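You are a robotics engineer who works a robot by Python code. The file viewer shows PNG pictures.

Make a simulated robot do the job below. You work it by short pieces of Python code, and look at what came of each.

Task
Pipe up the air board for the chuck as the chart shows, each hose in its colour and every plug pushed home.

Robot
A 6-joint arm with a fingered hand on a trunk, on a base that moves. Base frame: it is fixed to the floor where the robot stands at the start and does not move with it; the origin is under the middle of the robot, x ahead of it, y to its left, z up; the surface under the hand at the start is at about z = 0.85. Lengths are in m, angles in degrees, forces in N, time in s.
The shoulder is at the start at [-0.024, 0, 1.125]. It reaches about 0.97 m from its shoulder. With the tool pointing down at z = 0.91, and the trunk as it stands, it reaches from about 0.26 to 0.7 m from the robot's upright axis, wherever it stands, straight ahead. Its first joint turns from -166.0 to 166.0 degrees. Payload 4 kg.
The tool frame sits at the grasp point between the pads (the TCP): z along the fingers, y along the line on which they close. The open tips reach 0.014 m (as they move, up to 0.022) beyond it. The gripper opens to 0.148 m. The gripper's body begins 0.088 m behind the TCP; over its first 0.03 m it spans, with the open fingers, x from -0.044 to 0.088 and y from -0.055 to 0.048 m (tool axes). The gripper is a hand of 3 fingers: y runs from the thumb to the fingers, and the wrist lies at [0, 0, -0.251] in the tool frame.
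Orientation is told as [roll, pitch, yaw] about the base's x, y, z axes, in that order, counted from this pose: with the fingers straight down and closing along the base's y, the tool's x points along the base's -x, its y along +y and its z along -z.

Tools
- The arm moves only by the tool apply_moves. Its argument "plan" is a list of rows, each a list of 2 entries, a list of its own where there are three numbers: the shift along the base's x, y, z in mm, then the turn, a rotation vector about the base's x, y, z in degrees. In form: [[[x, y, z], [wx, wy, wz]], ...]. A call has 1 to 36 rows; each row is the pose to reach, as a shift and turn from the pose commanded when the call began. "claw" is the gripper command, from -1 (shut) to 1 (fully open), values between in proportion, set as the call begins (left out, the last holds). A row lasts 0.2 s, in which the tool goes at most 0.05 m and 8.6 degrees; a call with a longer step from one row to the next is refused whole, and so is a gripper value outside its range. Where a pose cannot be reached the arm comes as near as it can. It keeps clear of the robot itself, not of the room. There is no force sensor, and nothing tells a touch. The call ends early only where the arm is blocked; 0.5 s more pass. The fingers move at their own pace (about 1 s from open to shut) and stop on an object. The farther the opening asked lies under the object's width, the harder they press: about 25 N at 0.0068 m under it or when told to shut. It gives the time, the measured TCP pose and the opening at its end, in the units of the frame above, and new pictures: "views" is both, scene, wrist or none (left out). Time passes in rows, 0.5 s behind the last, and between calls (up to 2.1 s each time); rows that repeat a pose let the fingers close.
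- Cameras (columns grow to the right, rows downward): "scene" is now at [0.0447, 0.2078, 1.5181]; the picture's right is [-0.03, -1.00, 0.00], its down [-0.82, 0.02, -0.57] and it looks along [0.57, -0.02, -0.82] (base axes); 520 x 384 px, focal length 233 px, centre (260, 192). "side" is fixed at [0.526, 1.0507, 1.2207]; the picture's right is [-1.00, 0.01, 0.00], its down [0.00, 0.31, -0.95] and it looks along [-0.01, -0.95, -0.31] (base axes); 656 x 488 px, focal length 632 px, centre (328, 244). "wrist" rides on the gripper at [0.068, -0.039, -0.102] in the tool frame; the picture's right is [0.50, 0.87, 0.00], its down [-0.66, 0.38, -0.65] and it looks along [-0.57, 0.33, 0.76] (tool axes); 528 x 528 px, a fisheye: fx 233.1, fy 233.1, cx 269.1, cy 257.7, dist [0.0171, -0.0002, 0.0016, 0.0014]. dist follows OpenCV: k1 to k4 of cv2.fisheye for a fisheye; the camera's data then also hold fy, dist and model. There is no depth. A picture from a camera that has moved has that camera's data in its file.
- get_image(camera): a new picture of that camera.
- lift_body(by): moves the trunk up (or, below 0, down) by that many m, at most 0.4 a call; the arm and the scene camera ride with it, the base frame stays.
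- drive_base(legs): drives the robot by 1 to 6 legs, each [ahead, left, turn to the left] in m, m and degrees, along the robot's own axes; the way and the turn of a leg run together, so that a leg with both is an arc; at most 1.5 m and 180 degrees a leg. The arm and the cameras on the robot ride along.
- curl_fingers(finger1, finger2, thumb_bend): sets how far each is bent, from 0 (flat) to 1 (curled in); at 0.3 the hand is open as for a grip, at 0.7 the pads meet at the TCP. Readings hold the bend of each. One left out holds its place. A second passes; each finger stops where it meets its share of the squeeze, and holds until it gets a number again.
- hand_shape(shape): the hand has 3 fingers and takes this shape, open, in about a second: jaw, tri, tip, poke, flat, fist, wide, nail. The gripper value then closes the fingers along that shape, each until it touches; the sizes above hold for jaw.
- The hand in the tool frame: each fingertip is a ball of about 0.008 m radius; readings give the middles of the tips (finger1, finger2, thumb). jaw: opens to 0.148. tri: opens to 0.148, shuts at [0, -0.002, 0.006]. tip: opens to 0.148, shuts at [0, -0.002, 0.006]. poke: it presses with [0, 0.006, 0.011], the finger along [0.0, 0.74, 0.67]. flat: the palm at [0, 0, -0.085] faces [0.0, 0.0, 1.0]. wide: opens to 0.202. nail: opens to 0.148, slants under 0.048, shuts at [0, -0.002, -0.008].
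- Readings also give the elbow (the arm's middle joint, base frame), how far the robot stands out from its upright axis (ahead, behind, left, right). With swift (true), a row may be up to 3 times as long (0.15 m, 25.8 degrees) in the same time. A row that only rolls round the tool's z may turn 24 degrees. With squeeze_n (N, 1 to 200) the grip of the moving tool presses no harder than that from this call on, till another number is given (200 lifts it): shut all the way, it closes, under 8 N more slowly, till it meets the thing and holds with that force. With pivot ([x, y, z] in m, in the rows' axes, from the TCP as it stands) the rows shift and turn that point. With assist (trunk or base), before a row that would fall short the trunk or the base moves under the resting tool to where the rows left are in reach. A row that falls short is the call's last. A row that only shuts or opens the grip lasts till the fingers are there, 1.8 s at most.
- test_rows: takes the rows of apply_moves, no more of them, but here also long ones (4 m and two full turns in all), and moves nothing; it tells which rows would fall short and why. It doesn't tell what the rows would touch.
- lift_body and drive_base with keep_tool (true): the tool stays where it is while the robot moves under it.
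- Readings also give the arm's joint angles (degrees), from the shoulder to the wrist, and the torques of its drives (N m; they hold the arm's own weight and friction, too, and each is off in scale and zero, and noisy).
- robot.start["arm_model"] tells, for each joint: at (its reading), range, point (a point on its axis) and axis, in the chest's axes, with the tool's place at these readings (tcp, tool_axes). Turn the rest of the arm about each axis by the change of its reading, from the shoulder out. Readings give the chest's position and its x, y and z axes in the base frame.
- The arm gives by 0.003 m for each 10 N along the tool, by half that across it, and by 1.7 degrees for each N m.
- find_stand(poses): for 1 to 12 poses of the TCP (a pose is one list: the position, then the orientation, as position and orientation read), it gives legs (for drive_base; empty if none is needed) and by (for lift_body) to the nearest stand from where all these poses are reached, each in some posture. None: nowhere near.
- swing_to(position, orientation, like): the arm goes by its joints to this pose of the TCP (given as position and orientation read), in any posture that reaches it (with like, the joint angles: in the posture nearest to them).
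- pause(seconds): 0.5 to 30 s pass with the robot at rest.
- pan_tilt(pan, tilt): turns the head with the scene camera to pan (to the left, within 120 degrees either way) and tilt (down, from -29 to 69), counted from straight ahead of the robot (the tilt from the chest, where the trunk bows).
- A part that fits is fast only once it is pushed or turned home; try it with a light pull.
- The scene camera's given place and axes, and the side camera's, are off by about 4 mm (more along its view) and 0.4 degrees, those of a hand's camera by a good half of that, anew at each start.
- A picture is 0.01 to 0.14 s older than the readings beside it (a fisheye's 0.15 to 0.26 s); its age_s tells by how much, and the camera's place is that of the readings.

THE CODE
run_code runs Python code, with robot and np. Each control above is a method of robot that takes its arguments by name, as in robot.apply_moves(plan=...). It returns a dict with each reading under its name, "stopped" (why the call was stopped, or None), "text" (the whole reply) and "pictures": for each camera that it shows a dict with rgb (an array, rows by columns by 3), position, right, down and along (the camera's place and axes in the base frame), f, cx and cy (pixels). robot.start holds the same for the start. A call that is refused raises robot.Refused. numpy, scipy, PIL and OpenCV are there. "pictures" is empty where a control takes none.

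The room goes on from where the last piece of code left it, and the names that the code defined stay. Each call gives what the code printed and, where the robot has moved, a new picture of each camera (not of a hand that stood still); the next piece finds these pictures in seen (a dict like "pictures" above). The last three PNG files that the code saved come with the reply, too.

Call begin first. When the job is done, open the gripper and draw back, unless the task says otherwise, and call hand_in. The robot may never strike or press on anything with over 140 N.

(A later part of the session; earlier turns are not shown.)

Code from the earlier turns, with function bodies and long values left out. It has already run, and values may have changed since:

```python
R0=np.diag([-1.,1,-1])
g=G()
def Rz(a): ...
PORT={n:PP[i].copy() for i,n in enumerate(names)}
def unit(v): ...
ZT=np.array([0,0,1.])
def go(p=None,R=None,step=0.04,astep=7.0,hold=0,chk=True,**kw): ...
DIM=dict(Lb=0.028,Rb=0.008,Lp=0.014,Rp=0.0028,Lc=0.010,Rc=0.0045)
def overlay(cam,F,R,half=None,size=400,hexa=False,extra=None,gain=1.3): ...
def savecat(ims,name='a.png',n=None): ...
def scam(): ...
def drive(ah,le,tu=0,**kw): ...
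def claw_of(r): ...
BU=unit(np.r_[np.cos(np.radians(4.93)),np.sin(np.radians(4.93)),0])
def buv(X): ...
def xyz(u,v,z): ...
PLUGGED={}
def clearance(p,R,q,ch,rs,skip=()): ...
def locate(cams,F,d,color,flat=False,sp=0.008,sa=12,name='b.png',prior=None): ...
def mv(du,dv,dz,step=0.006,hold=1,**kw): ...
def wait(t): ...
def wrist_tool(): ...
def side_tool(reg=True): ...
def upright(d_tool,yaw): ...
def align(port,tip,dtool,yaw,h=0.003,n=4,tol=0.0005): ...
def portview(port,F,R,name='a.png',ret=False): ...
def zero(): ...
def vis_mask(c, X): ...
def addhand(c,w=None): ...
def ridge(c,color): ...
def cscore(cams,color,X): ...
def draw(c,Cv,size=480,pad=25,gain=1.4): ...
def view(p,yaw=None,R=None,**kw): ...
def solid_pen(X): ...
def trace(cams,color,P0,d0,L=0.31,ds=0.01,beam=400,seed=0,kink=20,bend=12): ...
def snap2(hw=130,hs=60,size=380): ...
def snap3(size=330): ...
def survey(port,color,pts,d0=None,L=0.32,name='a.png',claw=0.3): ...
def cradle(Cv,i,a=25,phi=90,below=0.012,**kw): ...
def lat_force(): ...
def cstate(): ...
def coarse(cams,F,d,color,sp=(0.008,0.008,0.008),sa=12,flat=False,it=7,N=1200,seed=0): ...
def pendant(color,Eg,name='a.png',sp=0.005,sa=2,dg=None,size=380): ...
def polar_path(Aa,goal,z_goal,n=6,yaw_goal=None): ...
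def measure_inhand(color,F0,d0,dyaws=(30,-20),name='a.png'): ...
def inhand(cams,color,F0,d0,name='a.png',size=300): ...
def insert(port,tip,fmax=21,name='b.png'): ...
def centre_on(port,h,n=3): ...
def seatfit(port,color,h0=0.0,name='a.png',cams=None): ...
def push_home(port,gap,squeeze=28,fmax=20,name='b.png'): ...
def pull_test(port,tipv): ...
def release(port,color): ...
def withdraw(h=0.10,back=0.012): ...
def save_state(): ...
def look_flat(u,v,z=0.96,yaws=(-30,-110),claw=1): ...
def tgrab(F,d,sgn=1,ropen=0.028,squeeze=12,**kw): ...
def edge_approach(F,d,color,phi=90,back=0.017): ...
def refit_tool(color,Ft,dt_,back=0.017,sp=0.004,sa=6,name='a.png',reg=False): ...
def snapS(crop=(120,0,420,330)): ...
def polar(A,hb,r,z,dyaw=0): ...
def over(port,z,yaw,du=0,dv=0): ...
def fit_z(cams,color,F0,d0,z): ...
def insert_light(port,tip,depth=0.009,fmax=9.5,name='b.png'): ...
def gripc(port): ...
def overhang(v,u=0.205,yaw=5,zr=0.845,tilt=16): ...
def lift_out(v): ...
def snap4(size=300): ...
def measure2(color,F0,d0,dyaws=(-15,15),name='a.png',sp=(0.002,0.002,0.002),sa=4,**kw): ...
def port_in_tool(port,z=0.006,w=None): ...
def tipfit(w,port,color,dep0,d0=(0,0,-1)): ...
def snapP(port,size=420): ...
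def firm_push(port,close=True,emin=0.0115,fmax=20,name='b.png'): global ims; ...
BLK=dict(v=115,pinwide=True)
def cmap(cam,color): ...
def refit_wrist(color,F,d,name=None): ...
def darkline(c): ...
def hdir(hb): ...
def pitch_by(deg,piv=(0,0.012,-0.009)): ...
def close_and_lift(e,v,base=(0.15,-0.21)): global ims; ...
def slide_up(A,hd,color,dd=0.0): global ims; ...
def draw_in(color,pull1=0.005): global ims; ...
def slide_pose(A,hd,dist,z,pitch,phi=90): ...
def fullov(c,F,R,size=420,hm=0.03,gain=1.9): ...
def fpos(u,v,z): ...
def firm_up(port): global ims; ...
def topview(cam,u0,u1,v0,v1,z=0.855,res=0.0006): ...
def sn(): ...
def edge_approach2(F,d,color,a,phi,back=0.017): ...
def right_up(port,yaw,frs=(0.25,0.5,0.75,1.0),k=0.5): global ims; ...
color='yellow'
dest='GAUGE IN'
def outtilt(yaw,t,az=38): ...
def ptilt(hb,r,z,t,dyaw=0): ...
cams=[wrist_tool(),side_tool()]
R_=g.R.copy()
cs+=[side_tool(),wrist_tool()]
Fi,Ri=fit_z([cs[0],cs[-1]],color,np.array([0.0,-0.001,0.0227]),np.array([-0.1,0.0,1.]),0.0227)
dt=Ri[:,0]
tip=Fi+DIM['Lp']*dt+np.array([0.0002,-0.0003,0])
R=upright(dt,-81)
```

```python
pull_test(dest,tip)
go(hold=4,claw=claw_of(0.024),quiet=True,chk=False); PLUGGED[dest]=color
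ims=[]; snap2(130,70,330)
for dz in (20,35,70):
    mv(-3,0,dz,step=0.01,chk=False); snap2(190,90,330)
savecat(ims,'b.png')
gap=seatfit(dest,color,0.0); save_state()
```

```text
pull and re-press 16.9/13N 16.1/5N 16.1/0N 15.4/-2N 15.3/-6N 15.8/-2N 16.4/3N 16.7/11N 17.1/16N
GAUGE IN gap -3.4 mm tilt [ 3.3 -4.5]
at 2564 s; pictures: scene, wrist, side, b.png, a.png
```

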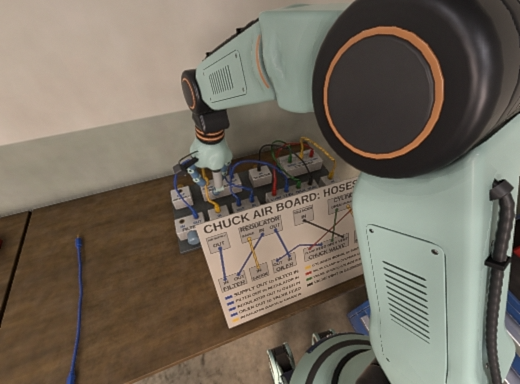

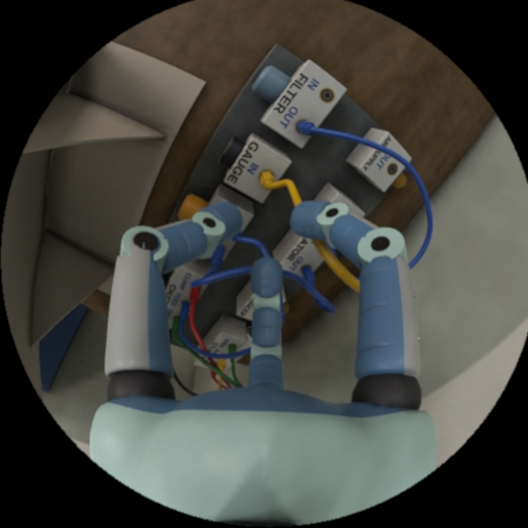

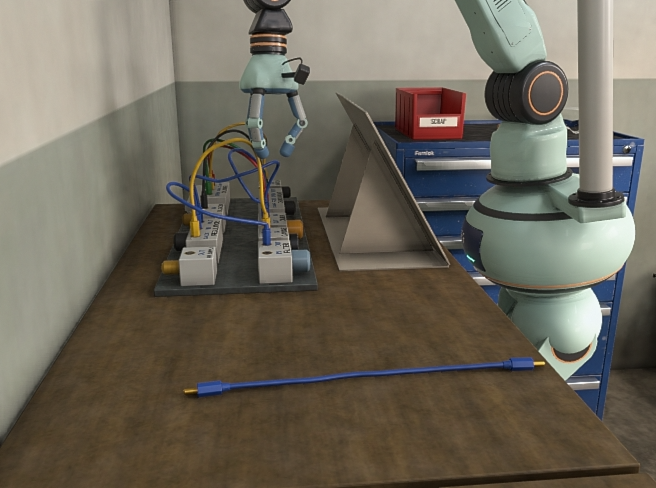

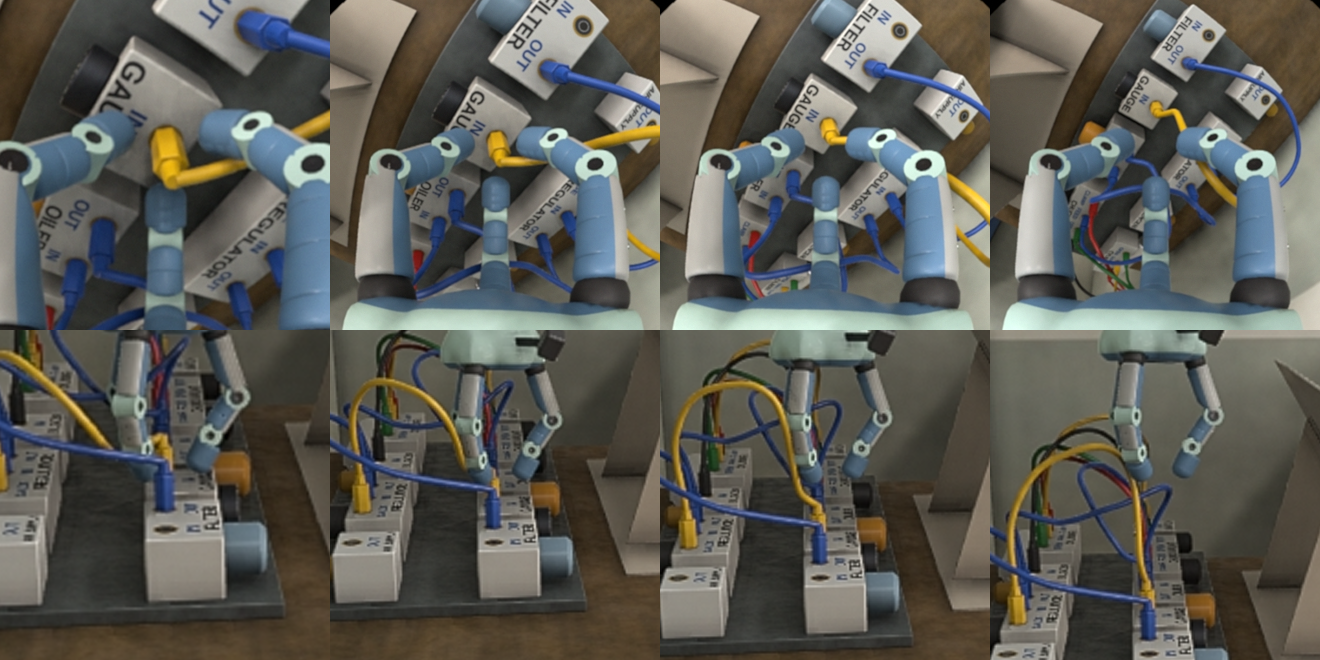

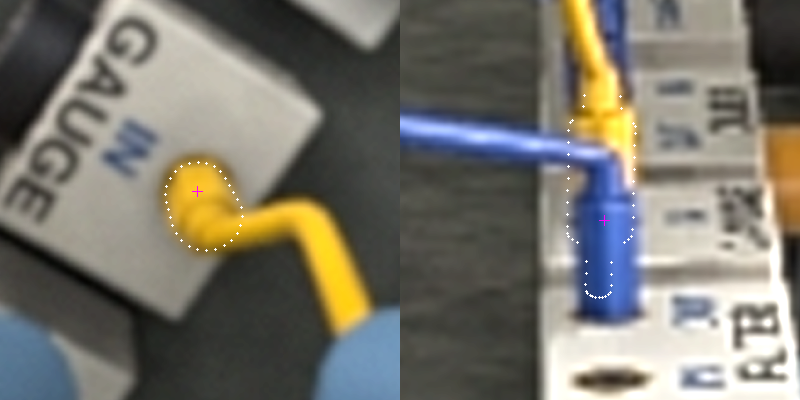

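```python
mv(-15,0,50,step=0.01); wait(2)
cams=[view(xyz(.62,.04,1.13),-110,claw=.3),view(xyz(.67,.06,1.12),-160),view(xyz(.68,.05,1.12),-40),addhand(scam())]
CB2=trace(cams,'blue',PORT['FILTER OUT']+[0,0,0.034],unit(BU+0.3*ZT),L=0.31); print((buv(CB2)[::3]*1000).round(0).tolist())
CY1=trace(cams,'yellow',PORT['REG GAUGE']+[0,0,0.034],ZT,L=0.31); print((buv(CY1)[::3]*1000).round(0).tolist())
savecat([draw(c,np.vstack([CB2,CY1]),400) for c in cams],'a.png')
```

```text
[[616.0, 17.0, 941.0], [643.0, 30.0, 948.0], [668.0, 42.0, 957.0], [696.0, 49.0, 966.0], [723.0, 46.0, 977.0], [747.0, 33.0, 987.0], [764.0, 10.0, 997.0], [768.0, -18.0, 1002.0], [768.0, -46.0, 993.0], [772.0, -67.0, 973.0], [785.0, -83.0, 952.0]]
[[736.0, -42.0, 941.0], [737.0, -42.0, 970.0], [735.0, -42.0, 1000.0], [725.0, -44.0, 1028.0], [706.0, -43.0, 1050.0], [679.0, -40.0, 1063.0], [649.0, -40.0, 1064.0], [629.0, -34.0, 1045.0], [623.0, -29.0, 1016.0], [622.0, -31.0, 986.0], [620.0, -37.0, 957.0]]
at 2576 s; pictures: scene, wrist, side, a.png
```

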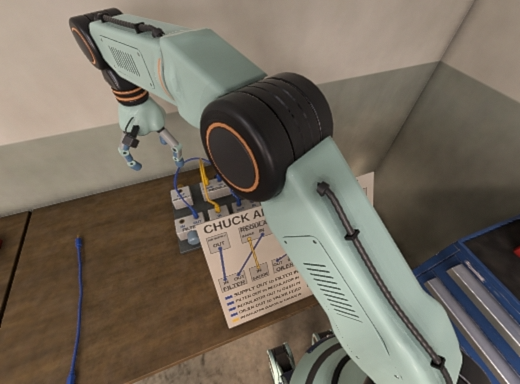

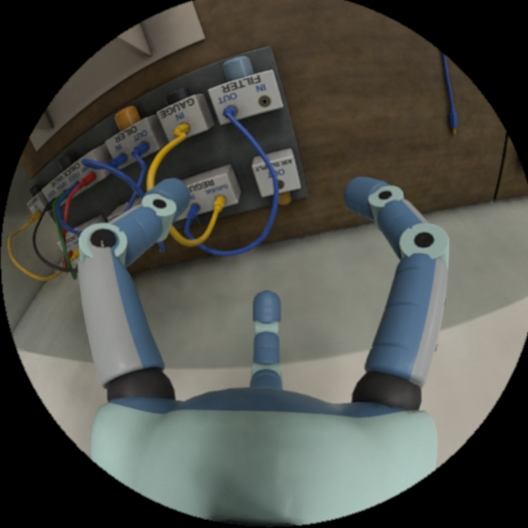

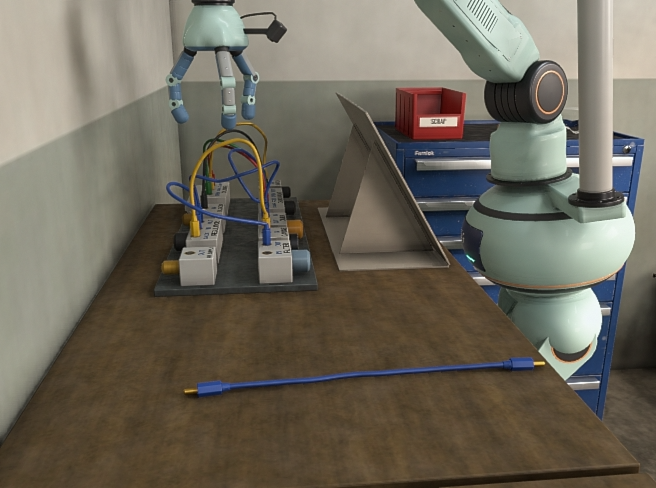

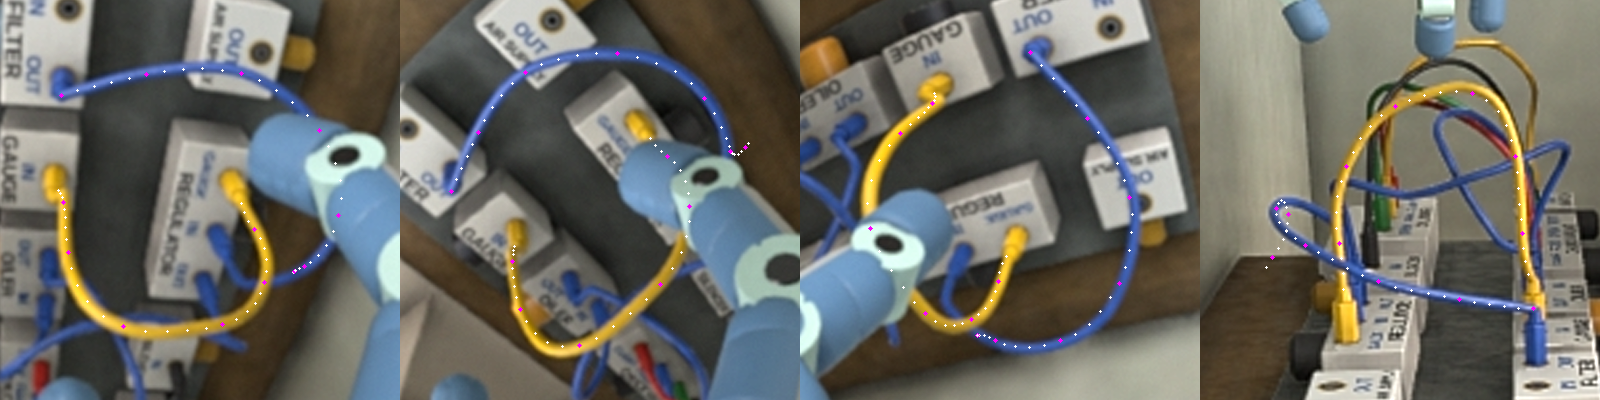

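```python
color='blue'; BLK['pinwide']=True
go(xyz(.58,.17,1.10),Rz(-40)@R0,quiet=True); go(xyz(.42,.28,1.0),Rz(-30)@R0,quiet=True)
b=np.array(g.last['robot x, y, heading']); drive(0.05-b[0],-0.125-b[1],keep_tool=True)
cams=look_flat(0.32,0.345,claw=.5)
Fp,Rp=locate(cams,xyz(.305,.355,.858),-BU,'blue',flat=True); print(buv(Rp[:,0]))
```

```text
base [0.0479, -0.1258, -0.4] chest [-0.0057, -0.1293, 1.129] tcp [0.3963, 0.3139, 0.9988] None
fit F [0.2769 0.3855 0.858 ] d [-0.9962 -0.0237 -0.0839] n [109, 117] med px 0.27 
  coarse score 1.69 uv [0.309  0.3603 0.858 ]
[-0.9945  0.062  -0.0839]
at 2586 s; pictures: scene, wrist, side, b.png
```

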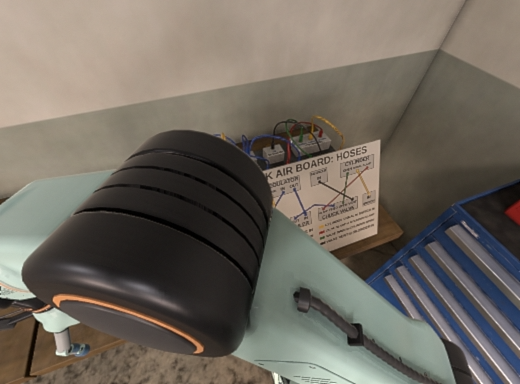

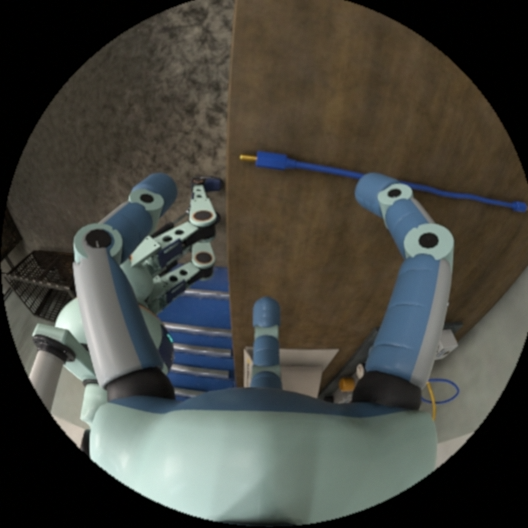

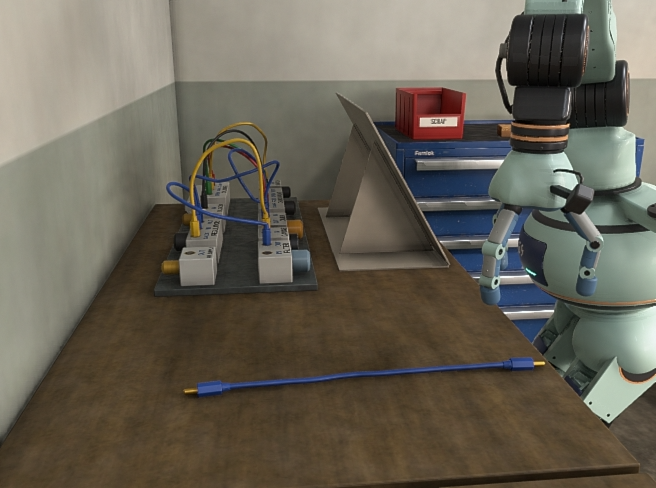

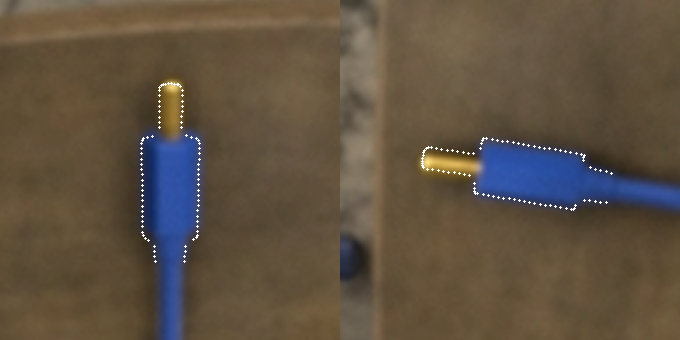

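```python
import inspect
print(Fp, Rp, buv(Fp))
```

```text
[0.2769 0.3855 0.858 ] [[-0.9962  0.0239 -0.0838]
 [-0.0237 -0.9997 -0.0034]
 [-0.0839 -0.0014  0.9965]] [0.309  0.3603 0.858 ]
at 2586 s; pictures: none, as the robot has not moved
```

```python
go(hold=2,claw=claw_of(.026),chk=False,quiet=True)
tgrab(Fp,Rp[:,0],ropen=.026)
print(buv(g.p))
```

```text
tips(tool) [[10.2, 7.4, 2.8], [-8.9, 6.8, 3.8], [-0.1, -16.8, 5.9]] open 0.0185 tq [-2.55, -22.18, 0.48, -5.28, 0.13, 0.09, 0.02]
tips(tool) [[9.0, 6.8, 3.1], [-7.6, 6.4, 4.0], [0.5, -16.1, 4.3]] open 0.0175 tq [-2.45, -22.85, 0.31, -5.92, 0.17, 0.15, -0.01]
[0.3222 0.3635 0.8795]
at 2597 s; pictures: scene, wrist, side
```

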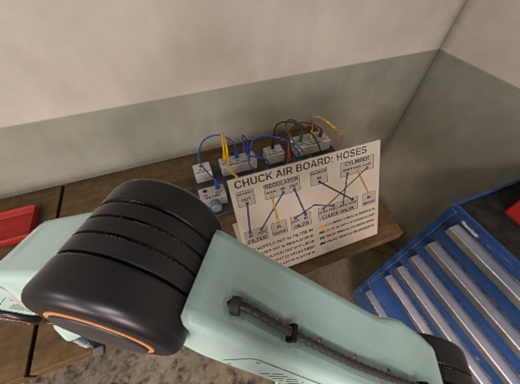

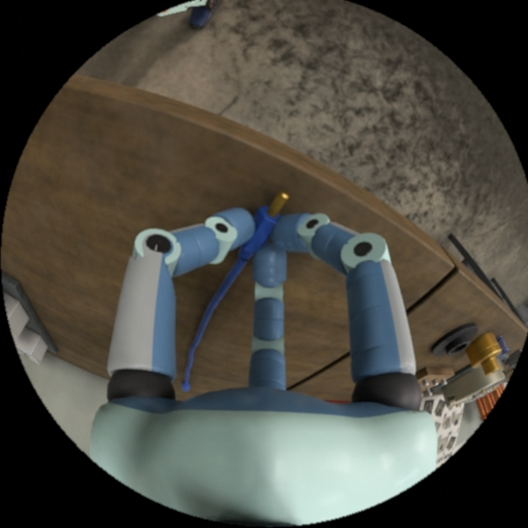

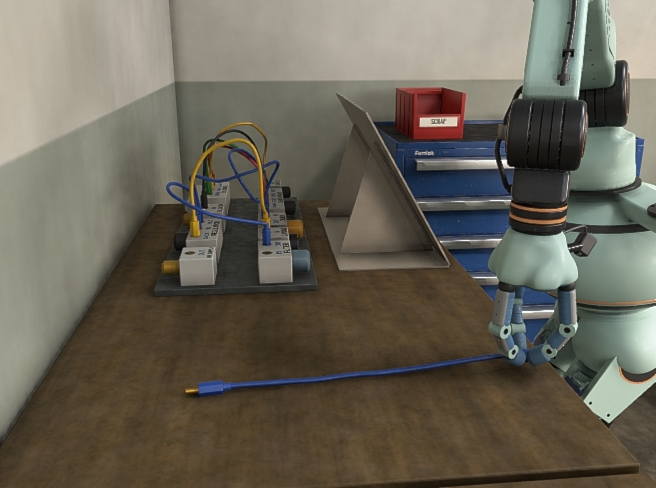

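```python
vv=.35; cams=overhang(vv,u=.206)
Fe,Re=locate(cams,xyz(.199,vv,.82),-BU*.88+np.array([0,0,-.47]),color,sp=.014,sa=15)
print(Fe,Re[:,0])
```

```text
tips(tool) [[9.0, 6.8, 3.1], [-7.6, 6.4, 4.0], [0.5, -16.1, 4.3]] open 0.0178 tq [-1.7, -19.69, 0.58, -5.2, 0.16, 0.14, 0.0]
fit F [0.1716 0.3582 0.821 ] d [-0.8634 -0.1229 -0.4893] n [113, 115, 48] med px 0.27 
  coarse score 1.29 uv [0.2017 0.3421 0.821 ]
[0.1716 0.3582 0.821 ] [-0.8634 -0.1229 -0.4893]
at 2608 s; pictures: scene, wrist, side, b.png
```

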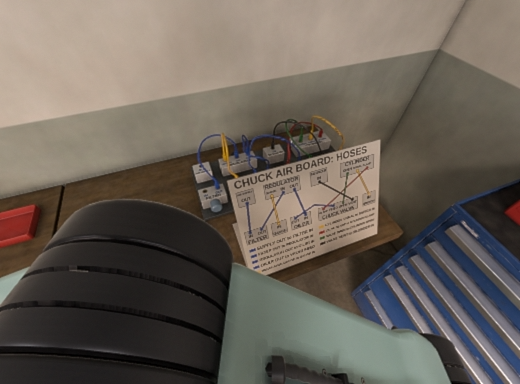

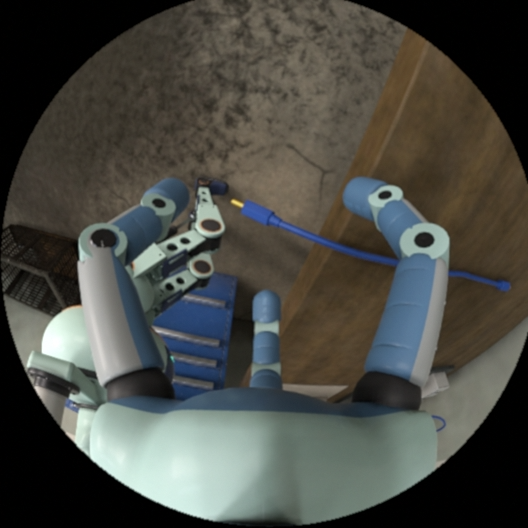

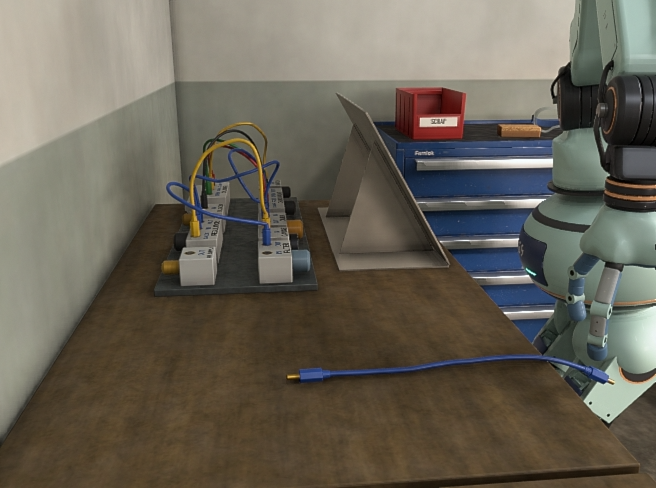

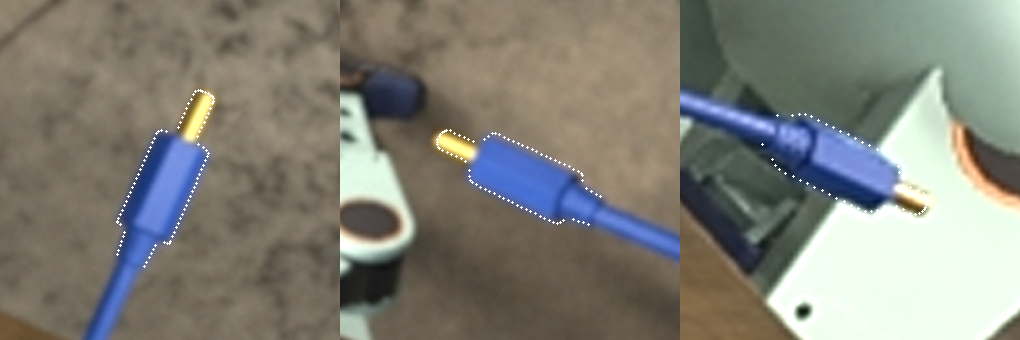

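```python
e,F2,R2=edge_approach(Fe,Re[:,0],color)
print(e)
```

```text
a 25 (3.3, 'table', 'f2')
fit F [-0.0015 -0.0066  0.0239] d [-0.0769 -0.2875  0.9547] n [76, 18] med px 0.83 
  coarse score 1.02 uv [-0.0021 -0.0064  0.0239]
grip point off by [-0.2 -1.7  1.7] by readings [-0.7  1.1 -0.3]
[-0.0002 -0.0017  0.0017]
at 2613 s; pictures: scene, wrist, side, a.png
```

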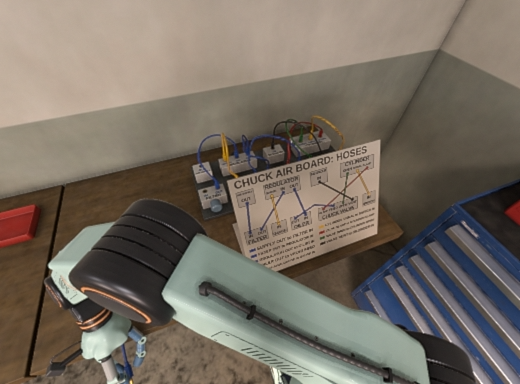

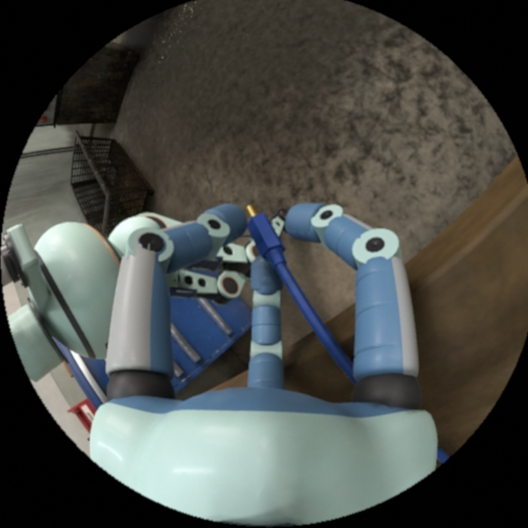

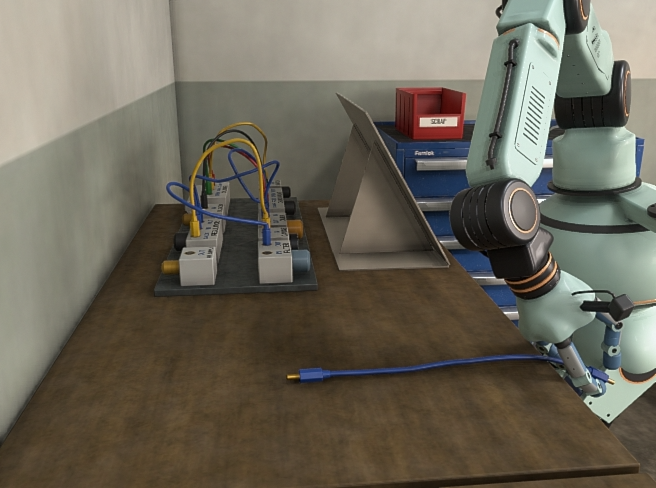

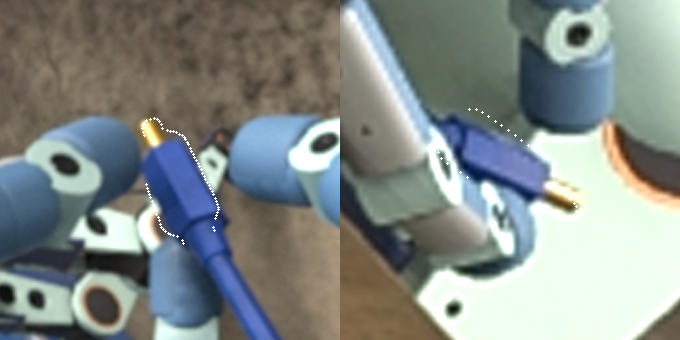

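```python
anchor='SUPPLY OUT'; dest='FILTER IN'
Fi,Ri=close_and_lift(np.array([-0.0006,0.0006,0.0]),vv,base=(0.137,-0.06))
print(Fi,Ri)
```

```text
tips [[12.0, 4.8, 5.5], [-9.7, 5.6, 5.5], [-0.2, -10.6, 5.4]] centre [1. 1.] R 11.6 angles [ 19. 157. -96.]
tips [[9.0, 5.6, 5.5], [-9.7, 5.6, 5.5], [-0.7, -10.4, 4.2]] centre [-0.3  0.3] R 10.7 angles [ 29. 151. -92.]
tips [[9.0, 5.6, 5.5], [-9.7, 5.6, 5.5], [0.1, -9.6, 3.3]] centre [-0.3  0.9] R 10.5 angles [ 27. 153. -88.]
tips [[9.0, 5.6, 5.5], [-10.4, 7.0, 4.2], [0.1, -9.6, 3.3]] centre [-1.1  1.3] R 10.9 angles [ 23. 149. -84.]
base [0.1394, -0.0647, -0.7] chest [0.0829, -0.0618, 1.1294] tcp [0.4877, 0.3031, 1.1908] None
[0.5119 0.2601 1.1908]
fit F [ 0.0011 -0.0009  0.0199] d [-0.0019 -0.1431  0.9897] n [40, 42, 47, 44, 47, 35] med px 0.37 
in hand F [ 1.1 -0.9 19.9] tip [ 1.  -2.9 34.3] tilt xy [-0.1 -8.2] centre [-0.2  0.6  4.6]
[ 0.0011 -0.0009  0.0199] [[-0.0019 -0.0004  1.    ]
 [-0.1431 -0.9897 -0.0006]
 [ 0.9897 -0.1431  0.0018]]
at 2636 s; pictures: scene, wrist, side, b.png, a.png
```

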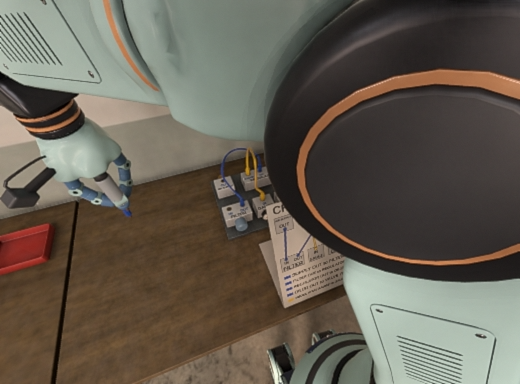

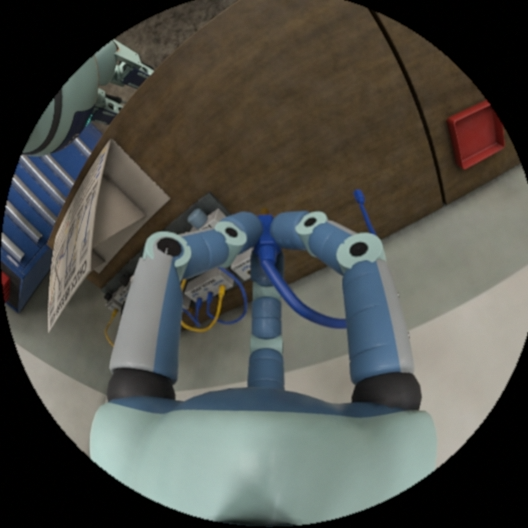

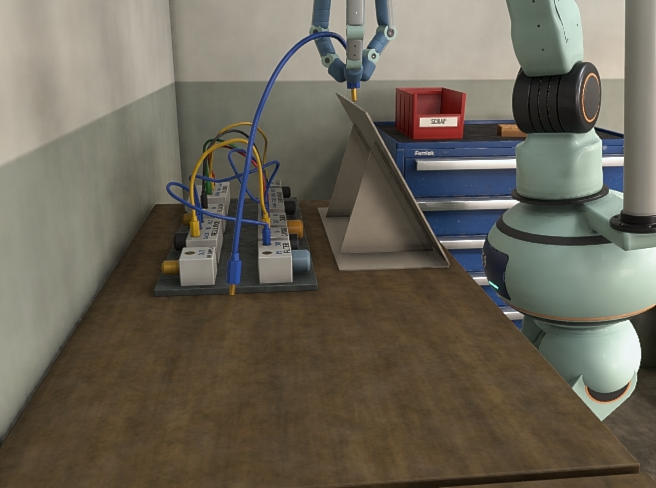

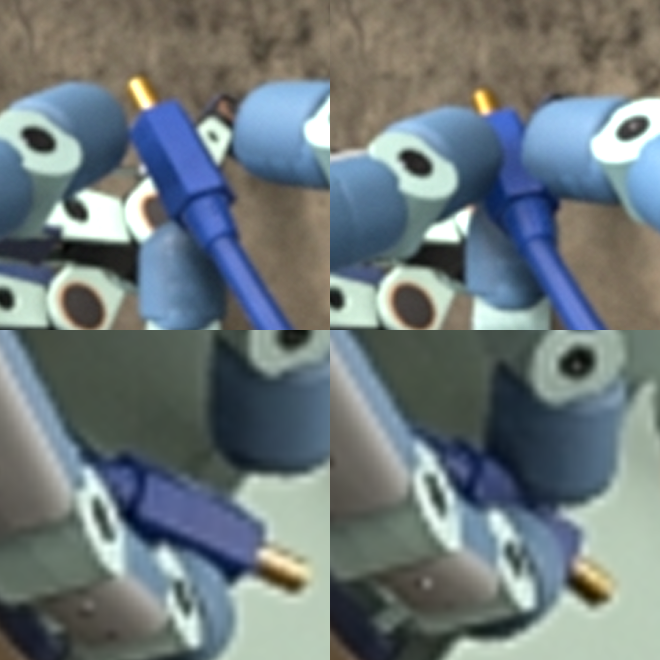

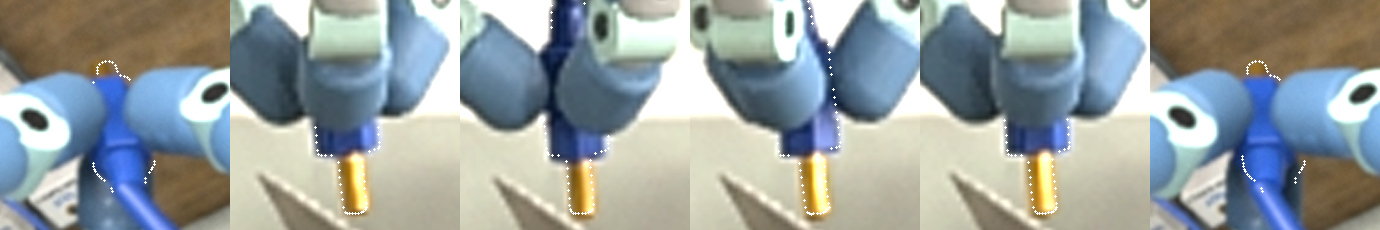

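```python
go(xyz(0.55,0.22,1.17),Rz(-25)@R0,step=0.015,astep=3,quiet=True)
go(xyz(0.66,0.17,1.12),Rz(8)@R0,step=0.012,astep=3,quiet=True)
go(xyz(0.715,0.17,1.075),Rz(8)@R0,step=0.01,hold=2,quiet=True)
cstate(); print(buv(g.p))
dt=Ri[:,0]; tip=Fi+DIM['Lp']*dt
for yw in (-20,-10,0,10,20,30):
    R=upright(dt,yw); p=PORT[anchor]+[0,0,-0.0145]-R@tip
    print(yw, clearance(p,R,None,None,[0.021]*3)[:3])
```

```text
tips [[10.5, 5.1, 3.7], [-9.9, 4.6, 5.5], [-0.2, -10.8, 4.8]] centre [0.4 0.3] R 11.2 angles [ 25. 158. -93.]
[0.715 0.17  1.075]
-20 [(1.9, 'supply', 'th'), (15.2, 'supfit', 'f2'), (29.5, 'plug REG GAUGE', 'th')]
-10 [(1.9, 'supply', 'th'), (15.2, 'supfit', 'f2'), (24.7, 'plug REG GAUGE', 'th')]
0 [(1.9, 'supply', 'th'), (15.2, 'supfit', 'f2'), (23.1, 'plug REG GAUGE', 'th')]
10 [(1.9, 'supply', 'th'), (15.1, 'supfit', 'th'), (23.3, 'plug REG GAUGE', 'th')]
20 [(1.9, 'supply', 'th'), (13.3, 'supfit', 'th'), (25.7, 'plug REG GAUGE', 'th')]
30 [(1.9, 'supply', 'th'), (11.9, 'supfit', 'th'), (31.1, 'plug REG GAUGE', 'th')]
at 2646 s; pictures: scene, wrist, side
```

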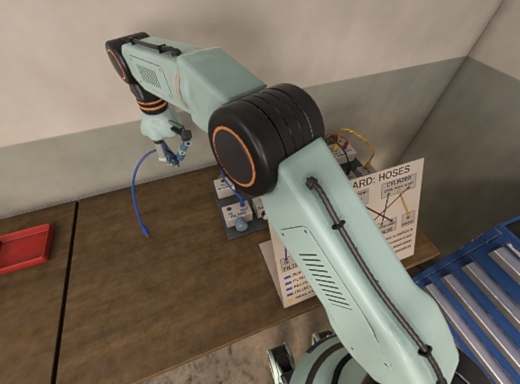

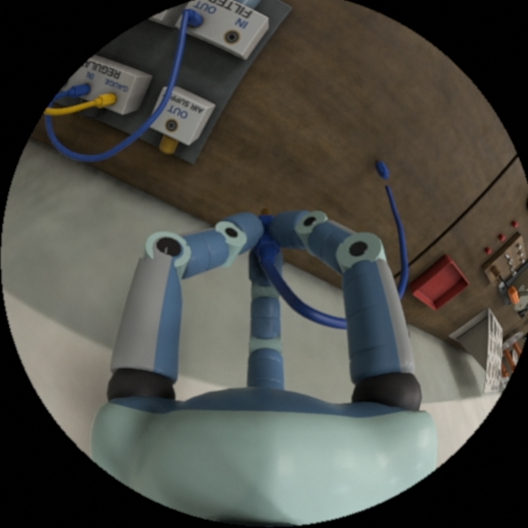

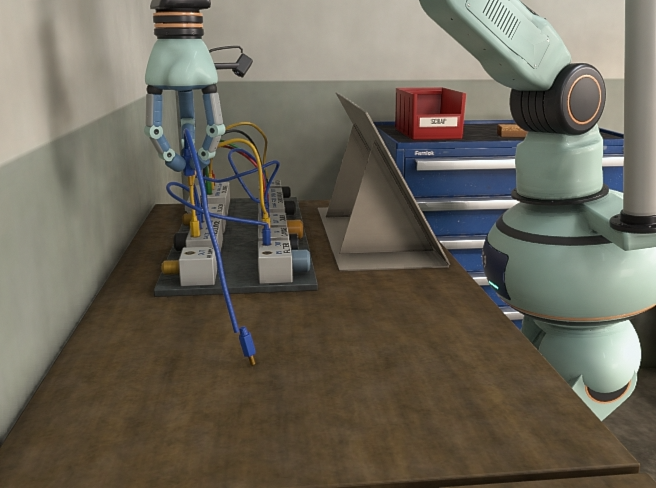

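```python
go(xyz(0.73,0.135,1.02),Rz(2)@R0,step=0.008,astep=3,quiet=True)
go(xyz(0.738,0.12,0.962),Rz(2)@R0,step=0.008,hold=2,quiet=True)
cstate()
Fi,Ri=measure_inhand(color,Fi,Ri[:,0],dyaws=(12,-15))
dt=Ri[:,0]; tip=Fi+DIM['Lp']*dt
```

```text
tips [[9.5, 4.8, 4.6], [-9.5, 5.4, 4.8], [-0.2, -10.8, 4.8]] centre [-0.2 -0. ] R 10.8 angles [ 26. 150. -90.]
fit F [-0.0001 -0.0002  0.0218] d [-0.0064 -0.0581  0.9983] n [43, 42, 41, 19, 40, 46] med px 0.31 
in hand F [-0.1 -0.2 21.8] tip [-0.2 -1.1 36.4] tilt xy [-0.4 -3.3] centre [0.6 0.4 4.9]
at 2657 s; pictures: scene, wrist, side, a.png
```

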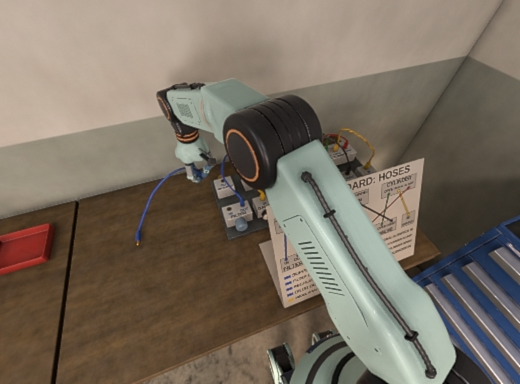

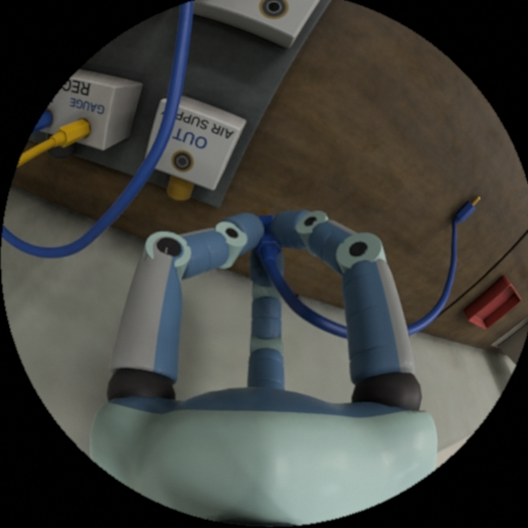

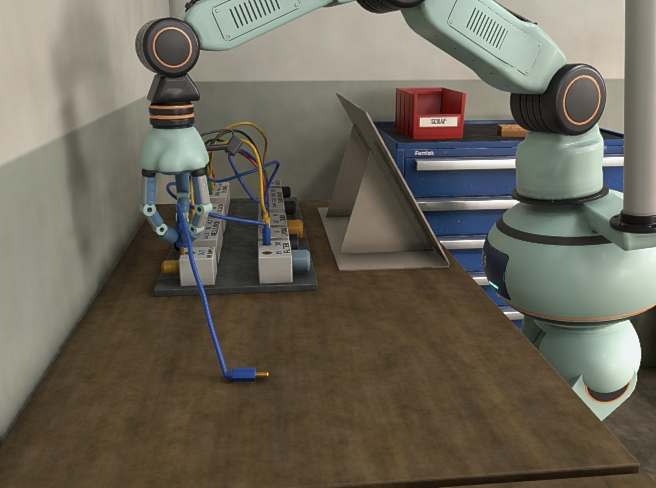

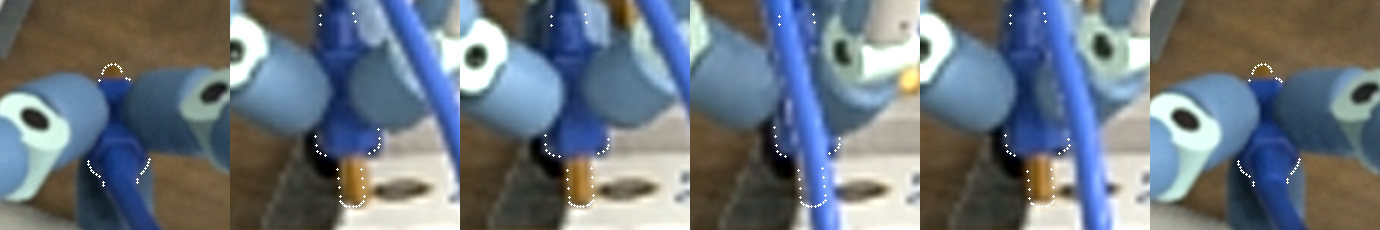

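```python
yaw=2
R=upright(dt,yaw); p=PORT[anchor]+[0,0,0.012]-R@tip
go(p+xyz(0,0.05,0),R,step=0.008,astep=3,hold=1,quiet=True)
go(p,R,step=0.006,hold=2,quiet=True)
cstate()
align(anchor,tip,dt,yaw)
portview(anchor,Fi,Ri)
```

```text
tips [[9.7, 5.8, 5.1], [-9.5, 5.4, 4.8], [-0.2, -10.8, 4.8]] centre [0.2 0.2] R 11.0 angles [ 31. 152. -92.]
tip err uvz [-1.3  0.1  1.6]
tip err uvz [ 0.9 -0.5  2.8]
tip err uvz [-0.7  0.6  1.8]
tip err uvz [-0.5  0.7  3. ]
at 2664 s; pictures: scene, wrist, side, a.png
```

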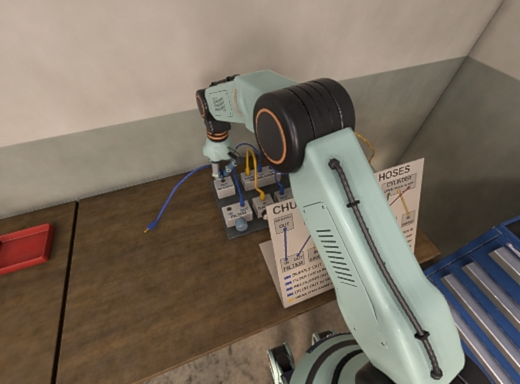

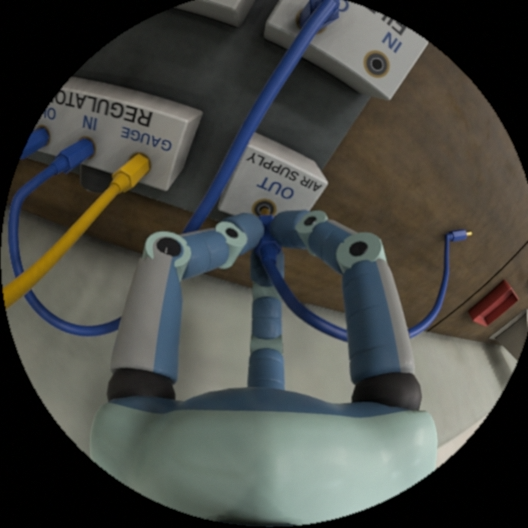

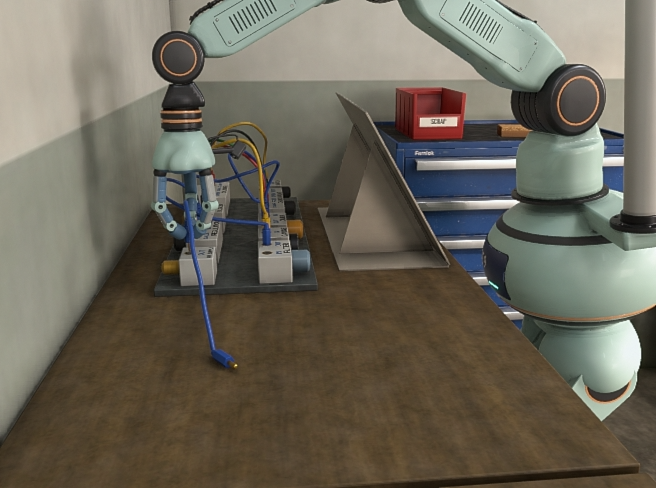

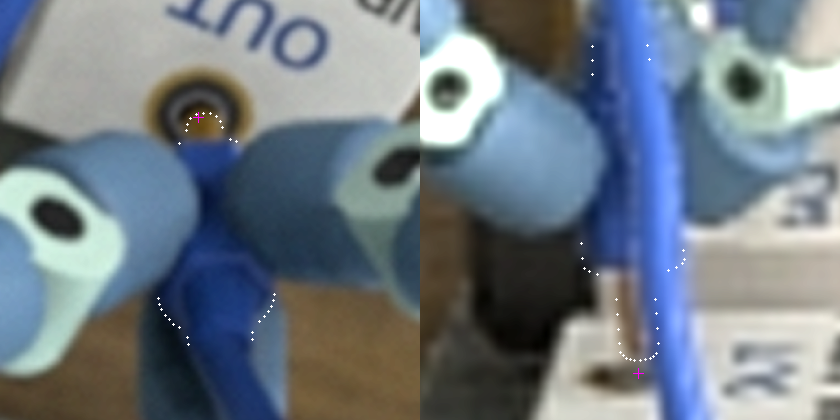

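```python
ok=insert(anchor,tip)
```

```text
1.1/1N(0.0,0.6) 2.5/1N(0.4,0.6) 3.4/3N(0.8,0.3) 5.3/5N(0.4,0.1) 8.1/5N(-0.3,0.5) 8.9/6N(0.4,-0.5) 9.8/8N(0.3,-0.3) 10.4/10N(0.5,-0.7) 10.8/12N(0.6,-0.6) 12.6/14N(0.5,-0.1) 15.8/12N(-0.1,0.2) 15.8/15N(0.8,-0.4) 16.2/21N(0.9,-0.5)
seated? True
tips [[10.2, 6.1, 4.2], [-9.5, 5.4, 4.8], [-0.3, -9.7, 3.7]] centre [0.5 1.1] R 10.9 angles [ 27. 157. -94.]
at 2672 s; pictures: scene, wrist, side, b.png
```

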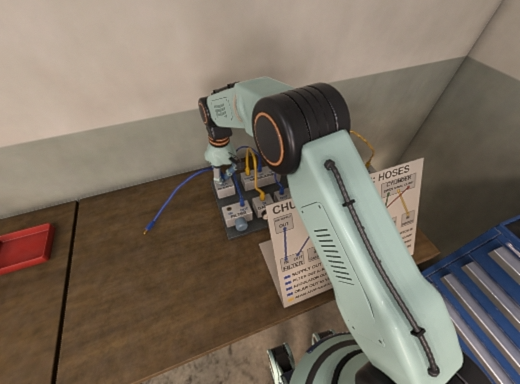

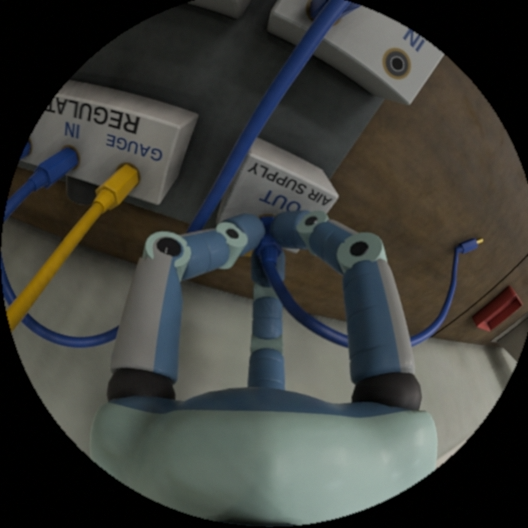

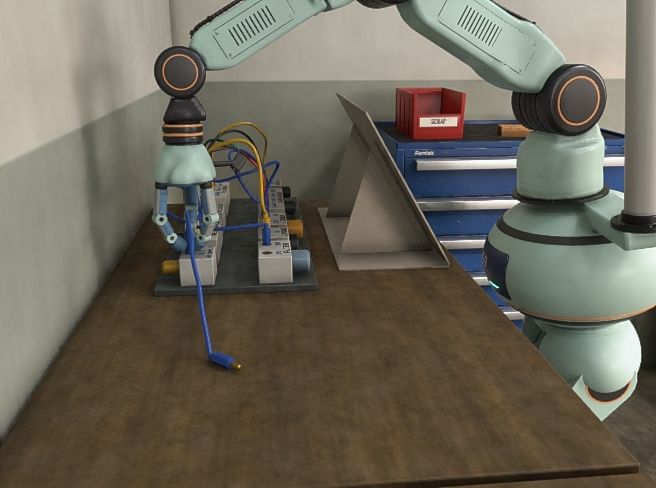

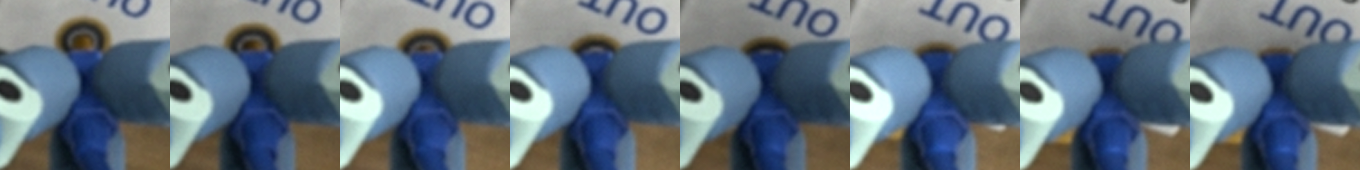

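```python
pull_test(anchor,tip)
go(hold=4,claw=claw_of(.021),chk=False,quiet=True); PLUGGED[anchor]=color
mv(0,0,20,chk=False); mv(0,6,25,chk=False)
seatfit(anchor,color)
```

```text
pull and re-press 15.9/12N 15.5/4N 15.8/0N 15.6/-2N 15.6/-6N 15.4/-2N 15.7/4N 16.1/8N 16.2/11N 16.5/14N
SUPPLY OUT gap -0.2 mm tilt [4.6 3.3]
at 2682 s; pictures: scene, wrist, side, a.png
```

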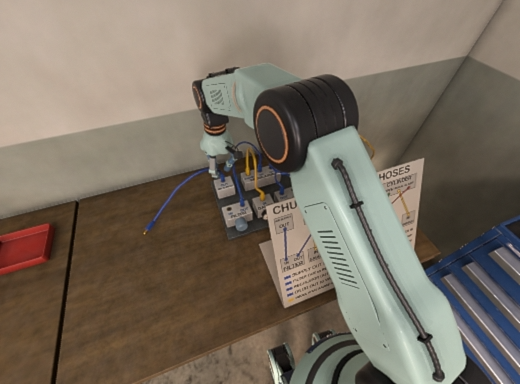

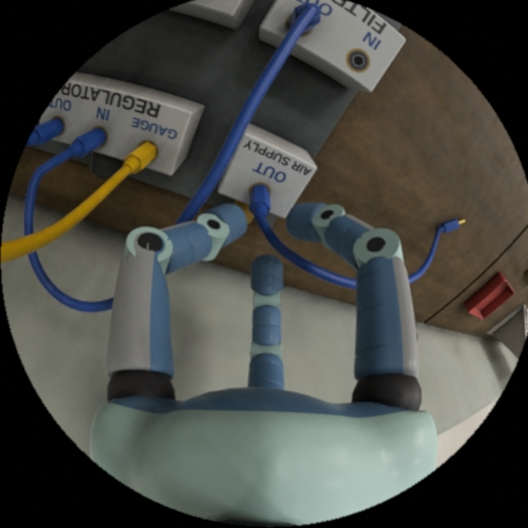

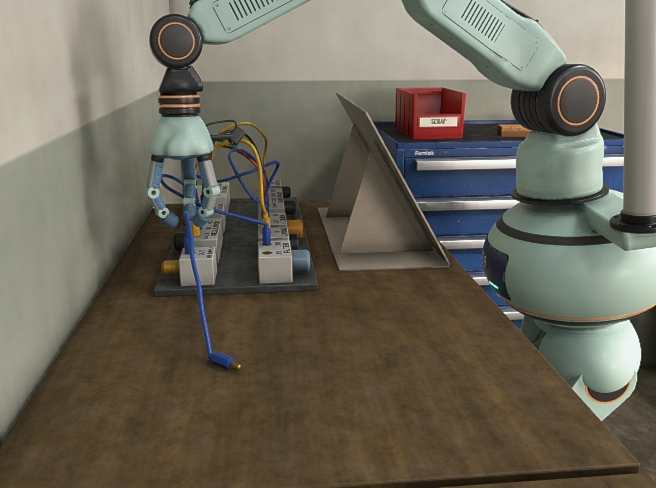

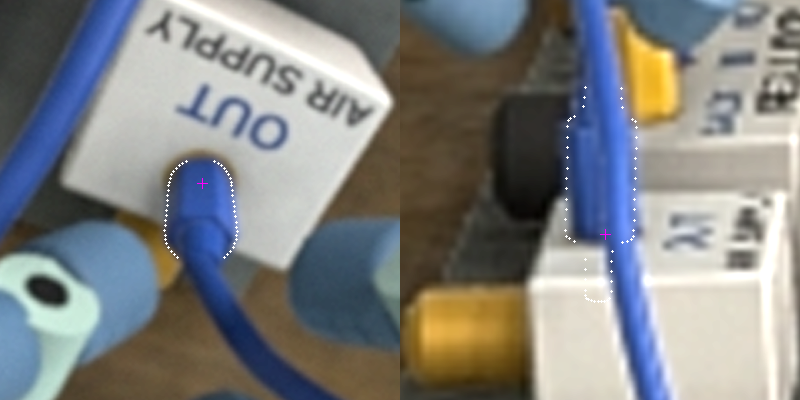

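```python
mv(0,8,30,chk=False); mv(-10,15,40,chk=False)
print(buv(g.p))
Cv,cams=survey(anchor,color,[(0.70,0.12,1.05,0),(0.66,0.20,1.04,-30),(0.68,0.24,1.03,-70)])
```

```text
[0.7259 0.0779 1.039 ]
[[736.0, 49.0, 941.0], [731.0, 61.0, 967.0], [729.0, 85.0, 984.0], [725.0, 114.0, 990.0], [722.0, 141.0, 981.0], [720.0, 168.0, 967.0], [716.0, 194.0, 952.0], [711.0, 217.0, 934.0], [705.0, 238.0, 913.0], [700.0, 260.0, 894.0], [695.0, 282.0, 874.0]]
at 2689 s; pictures: scene, wrist, side, a.png
```

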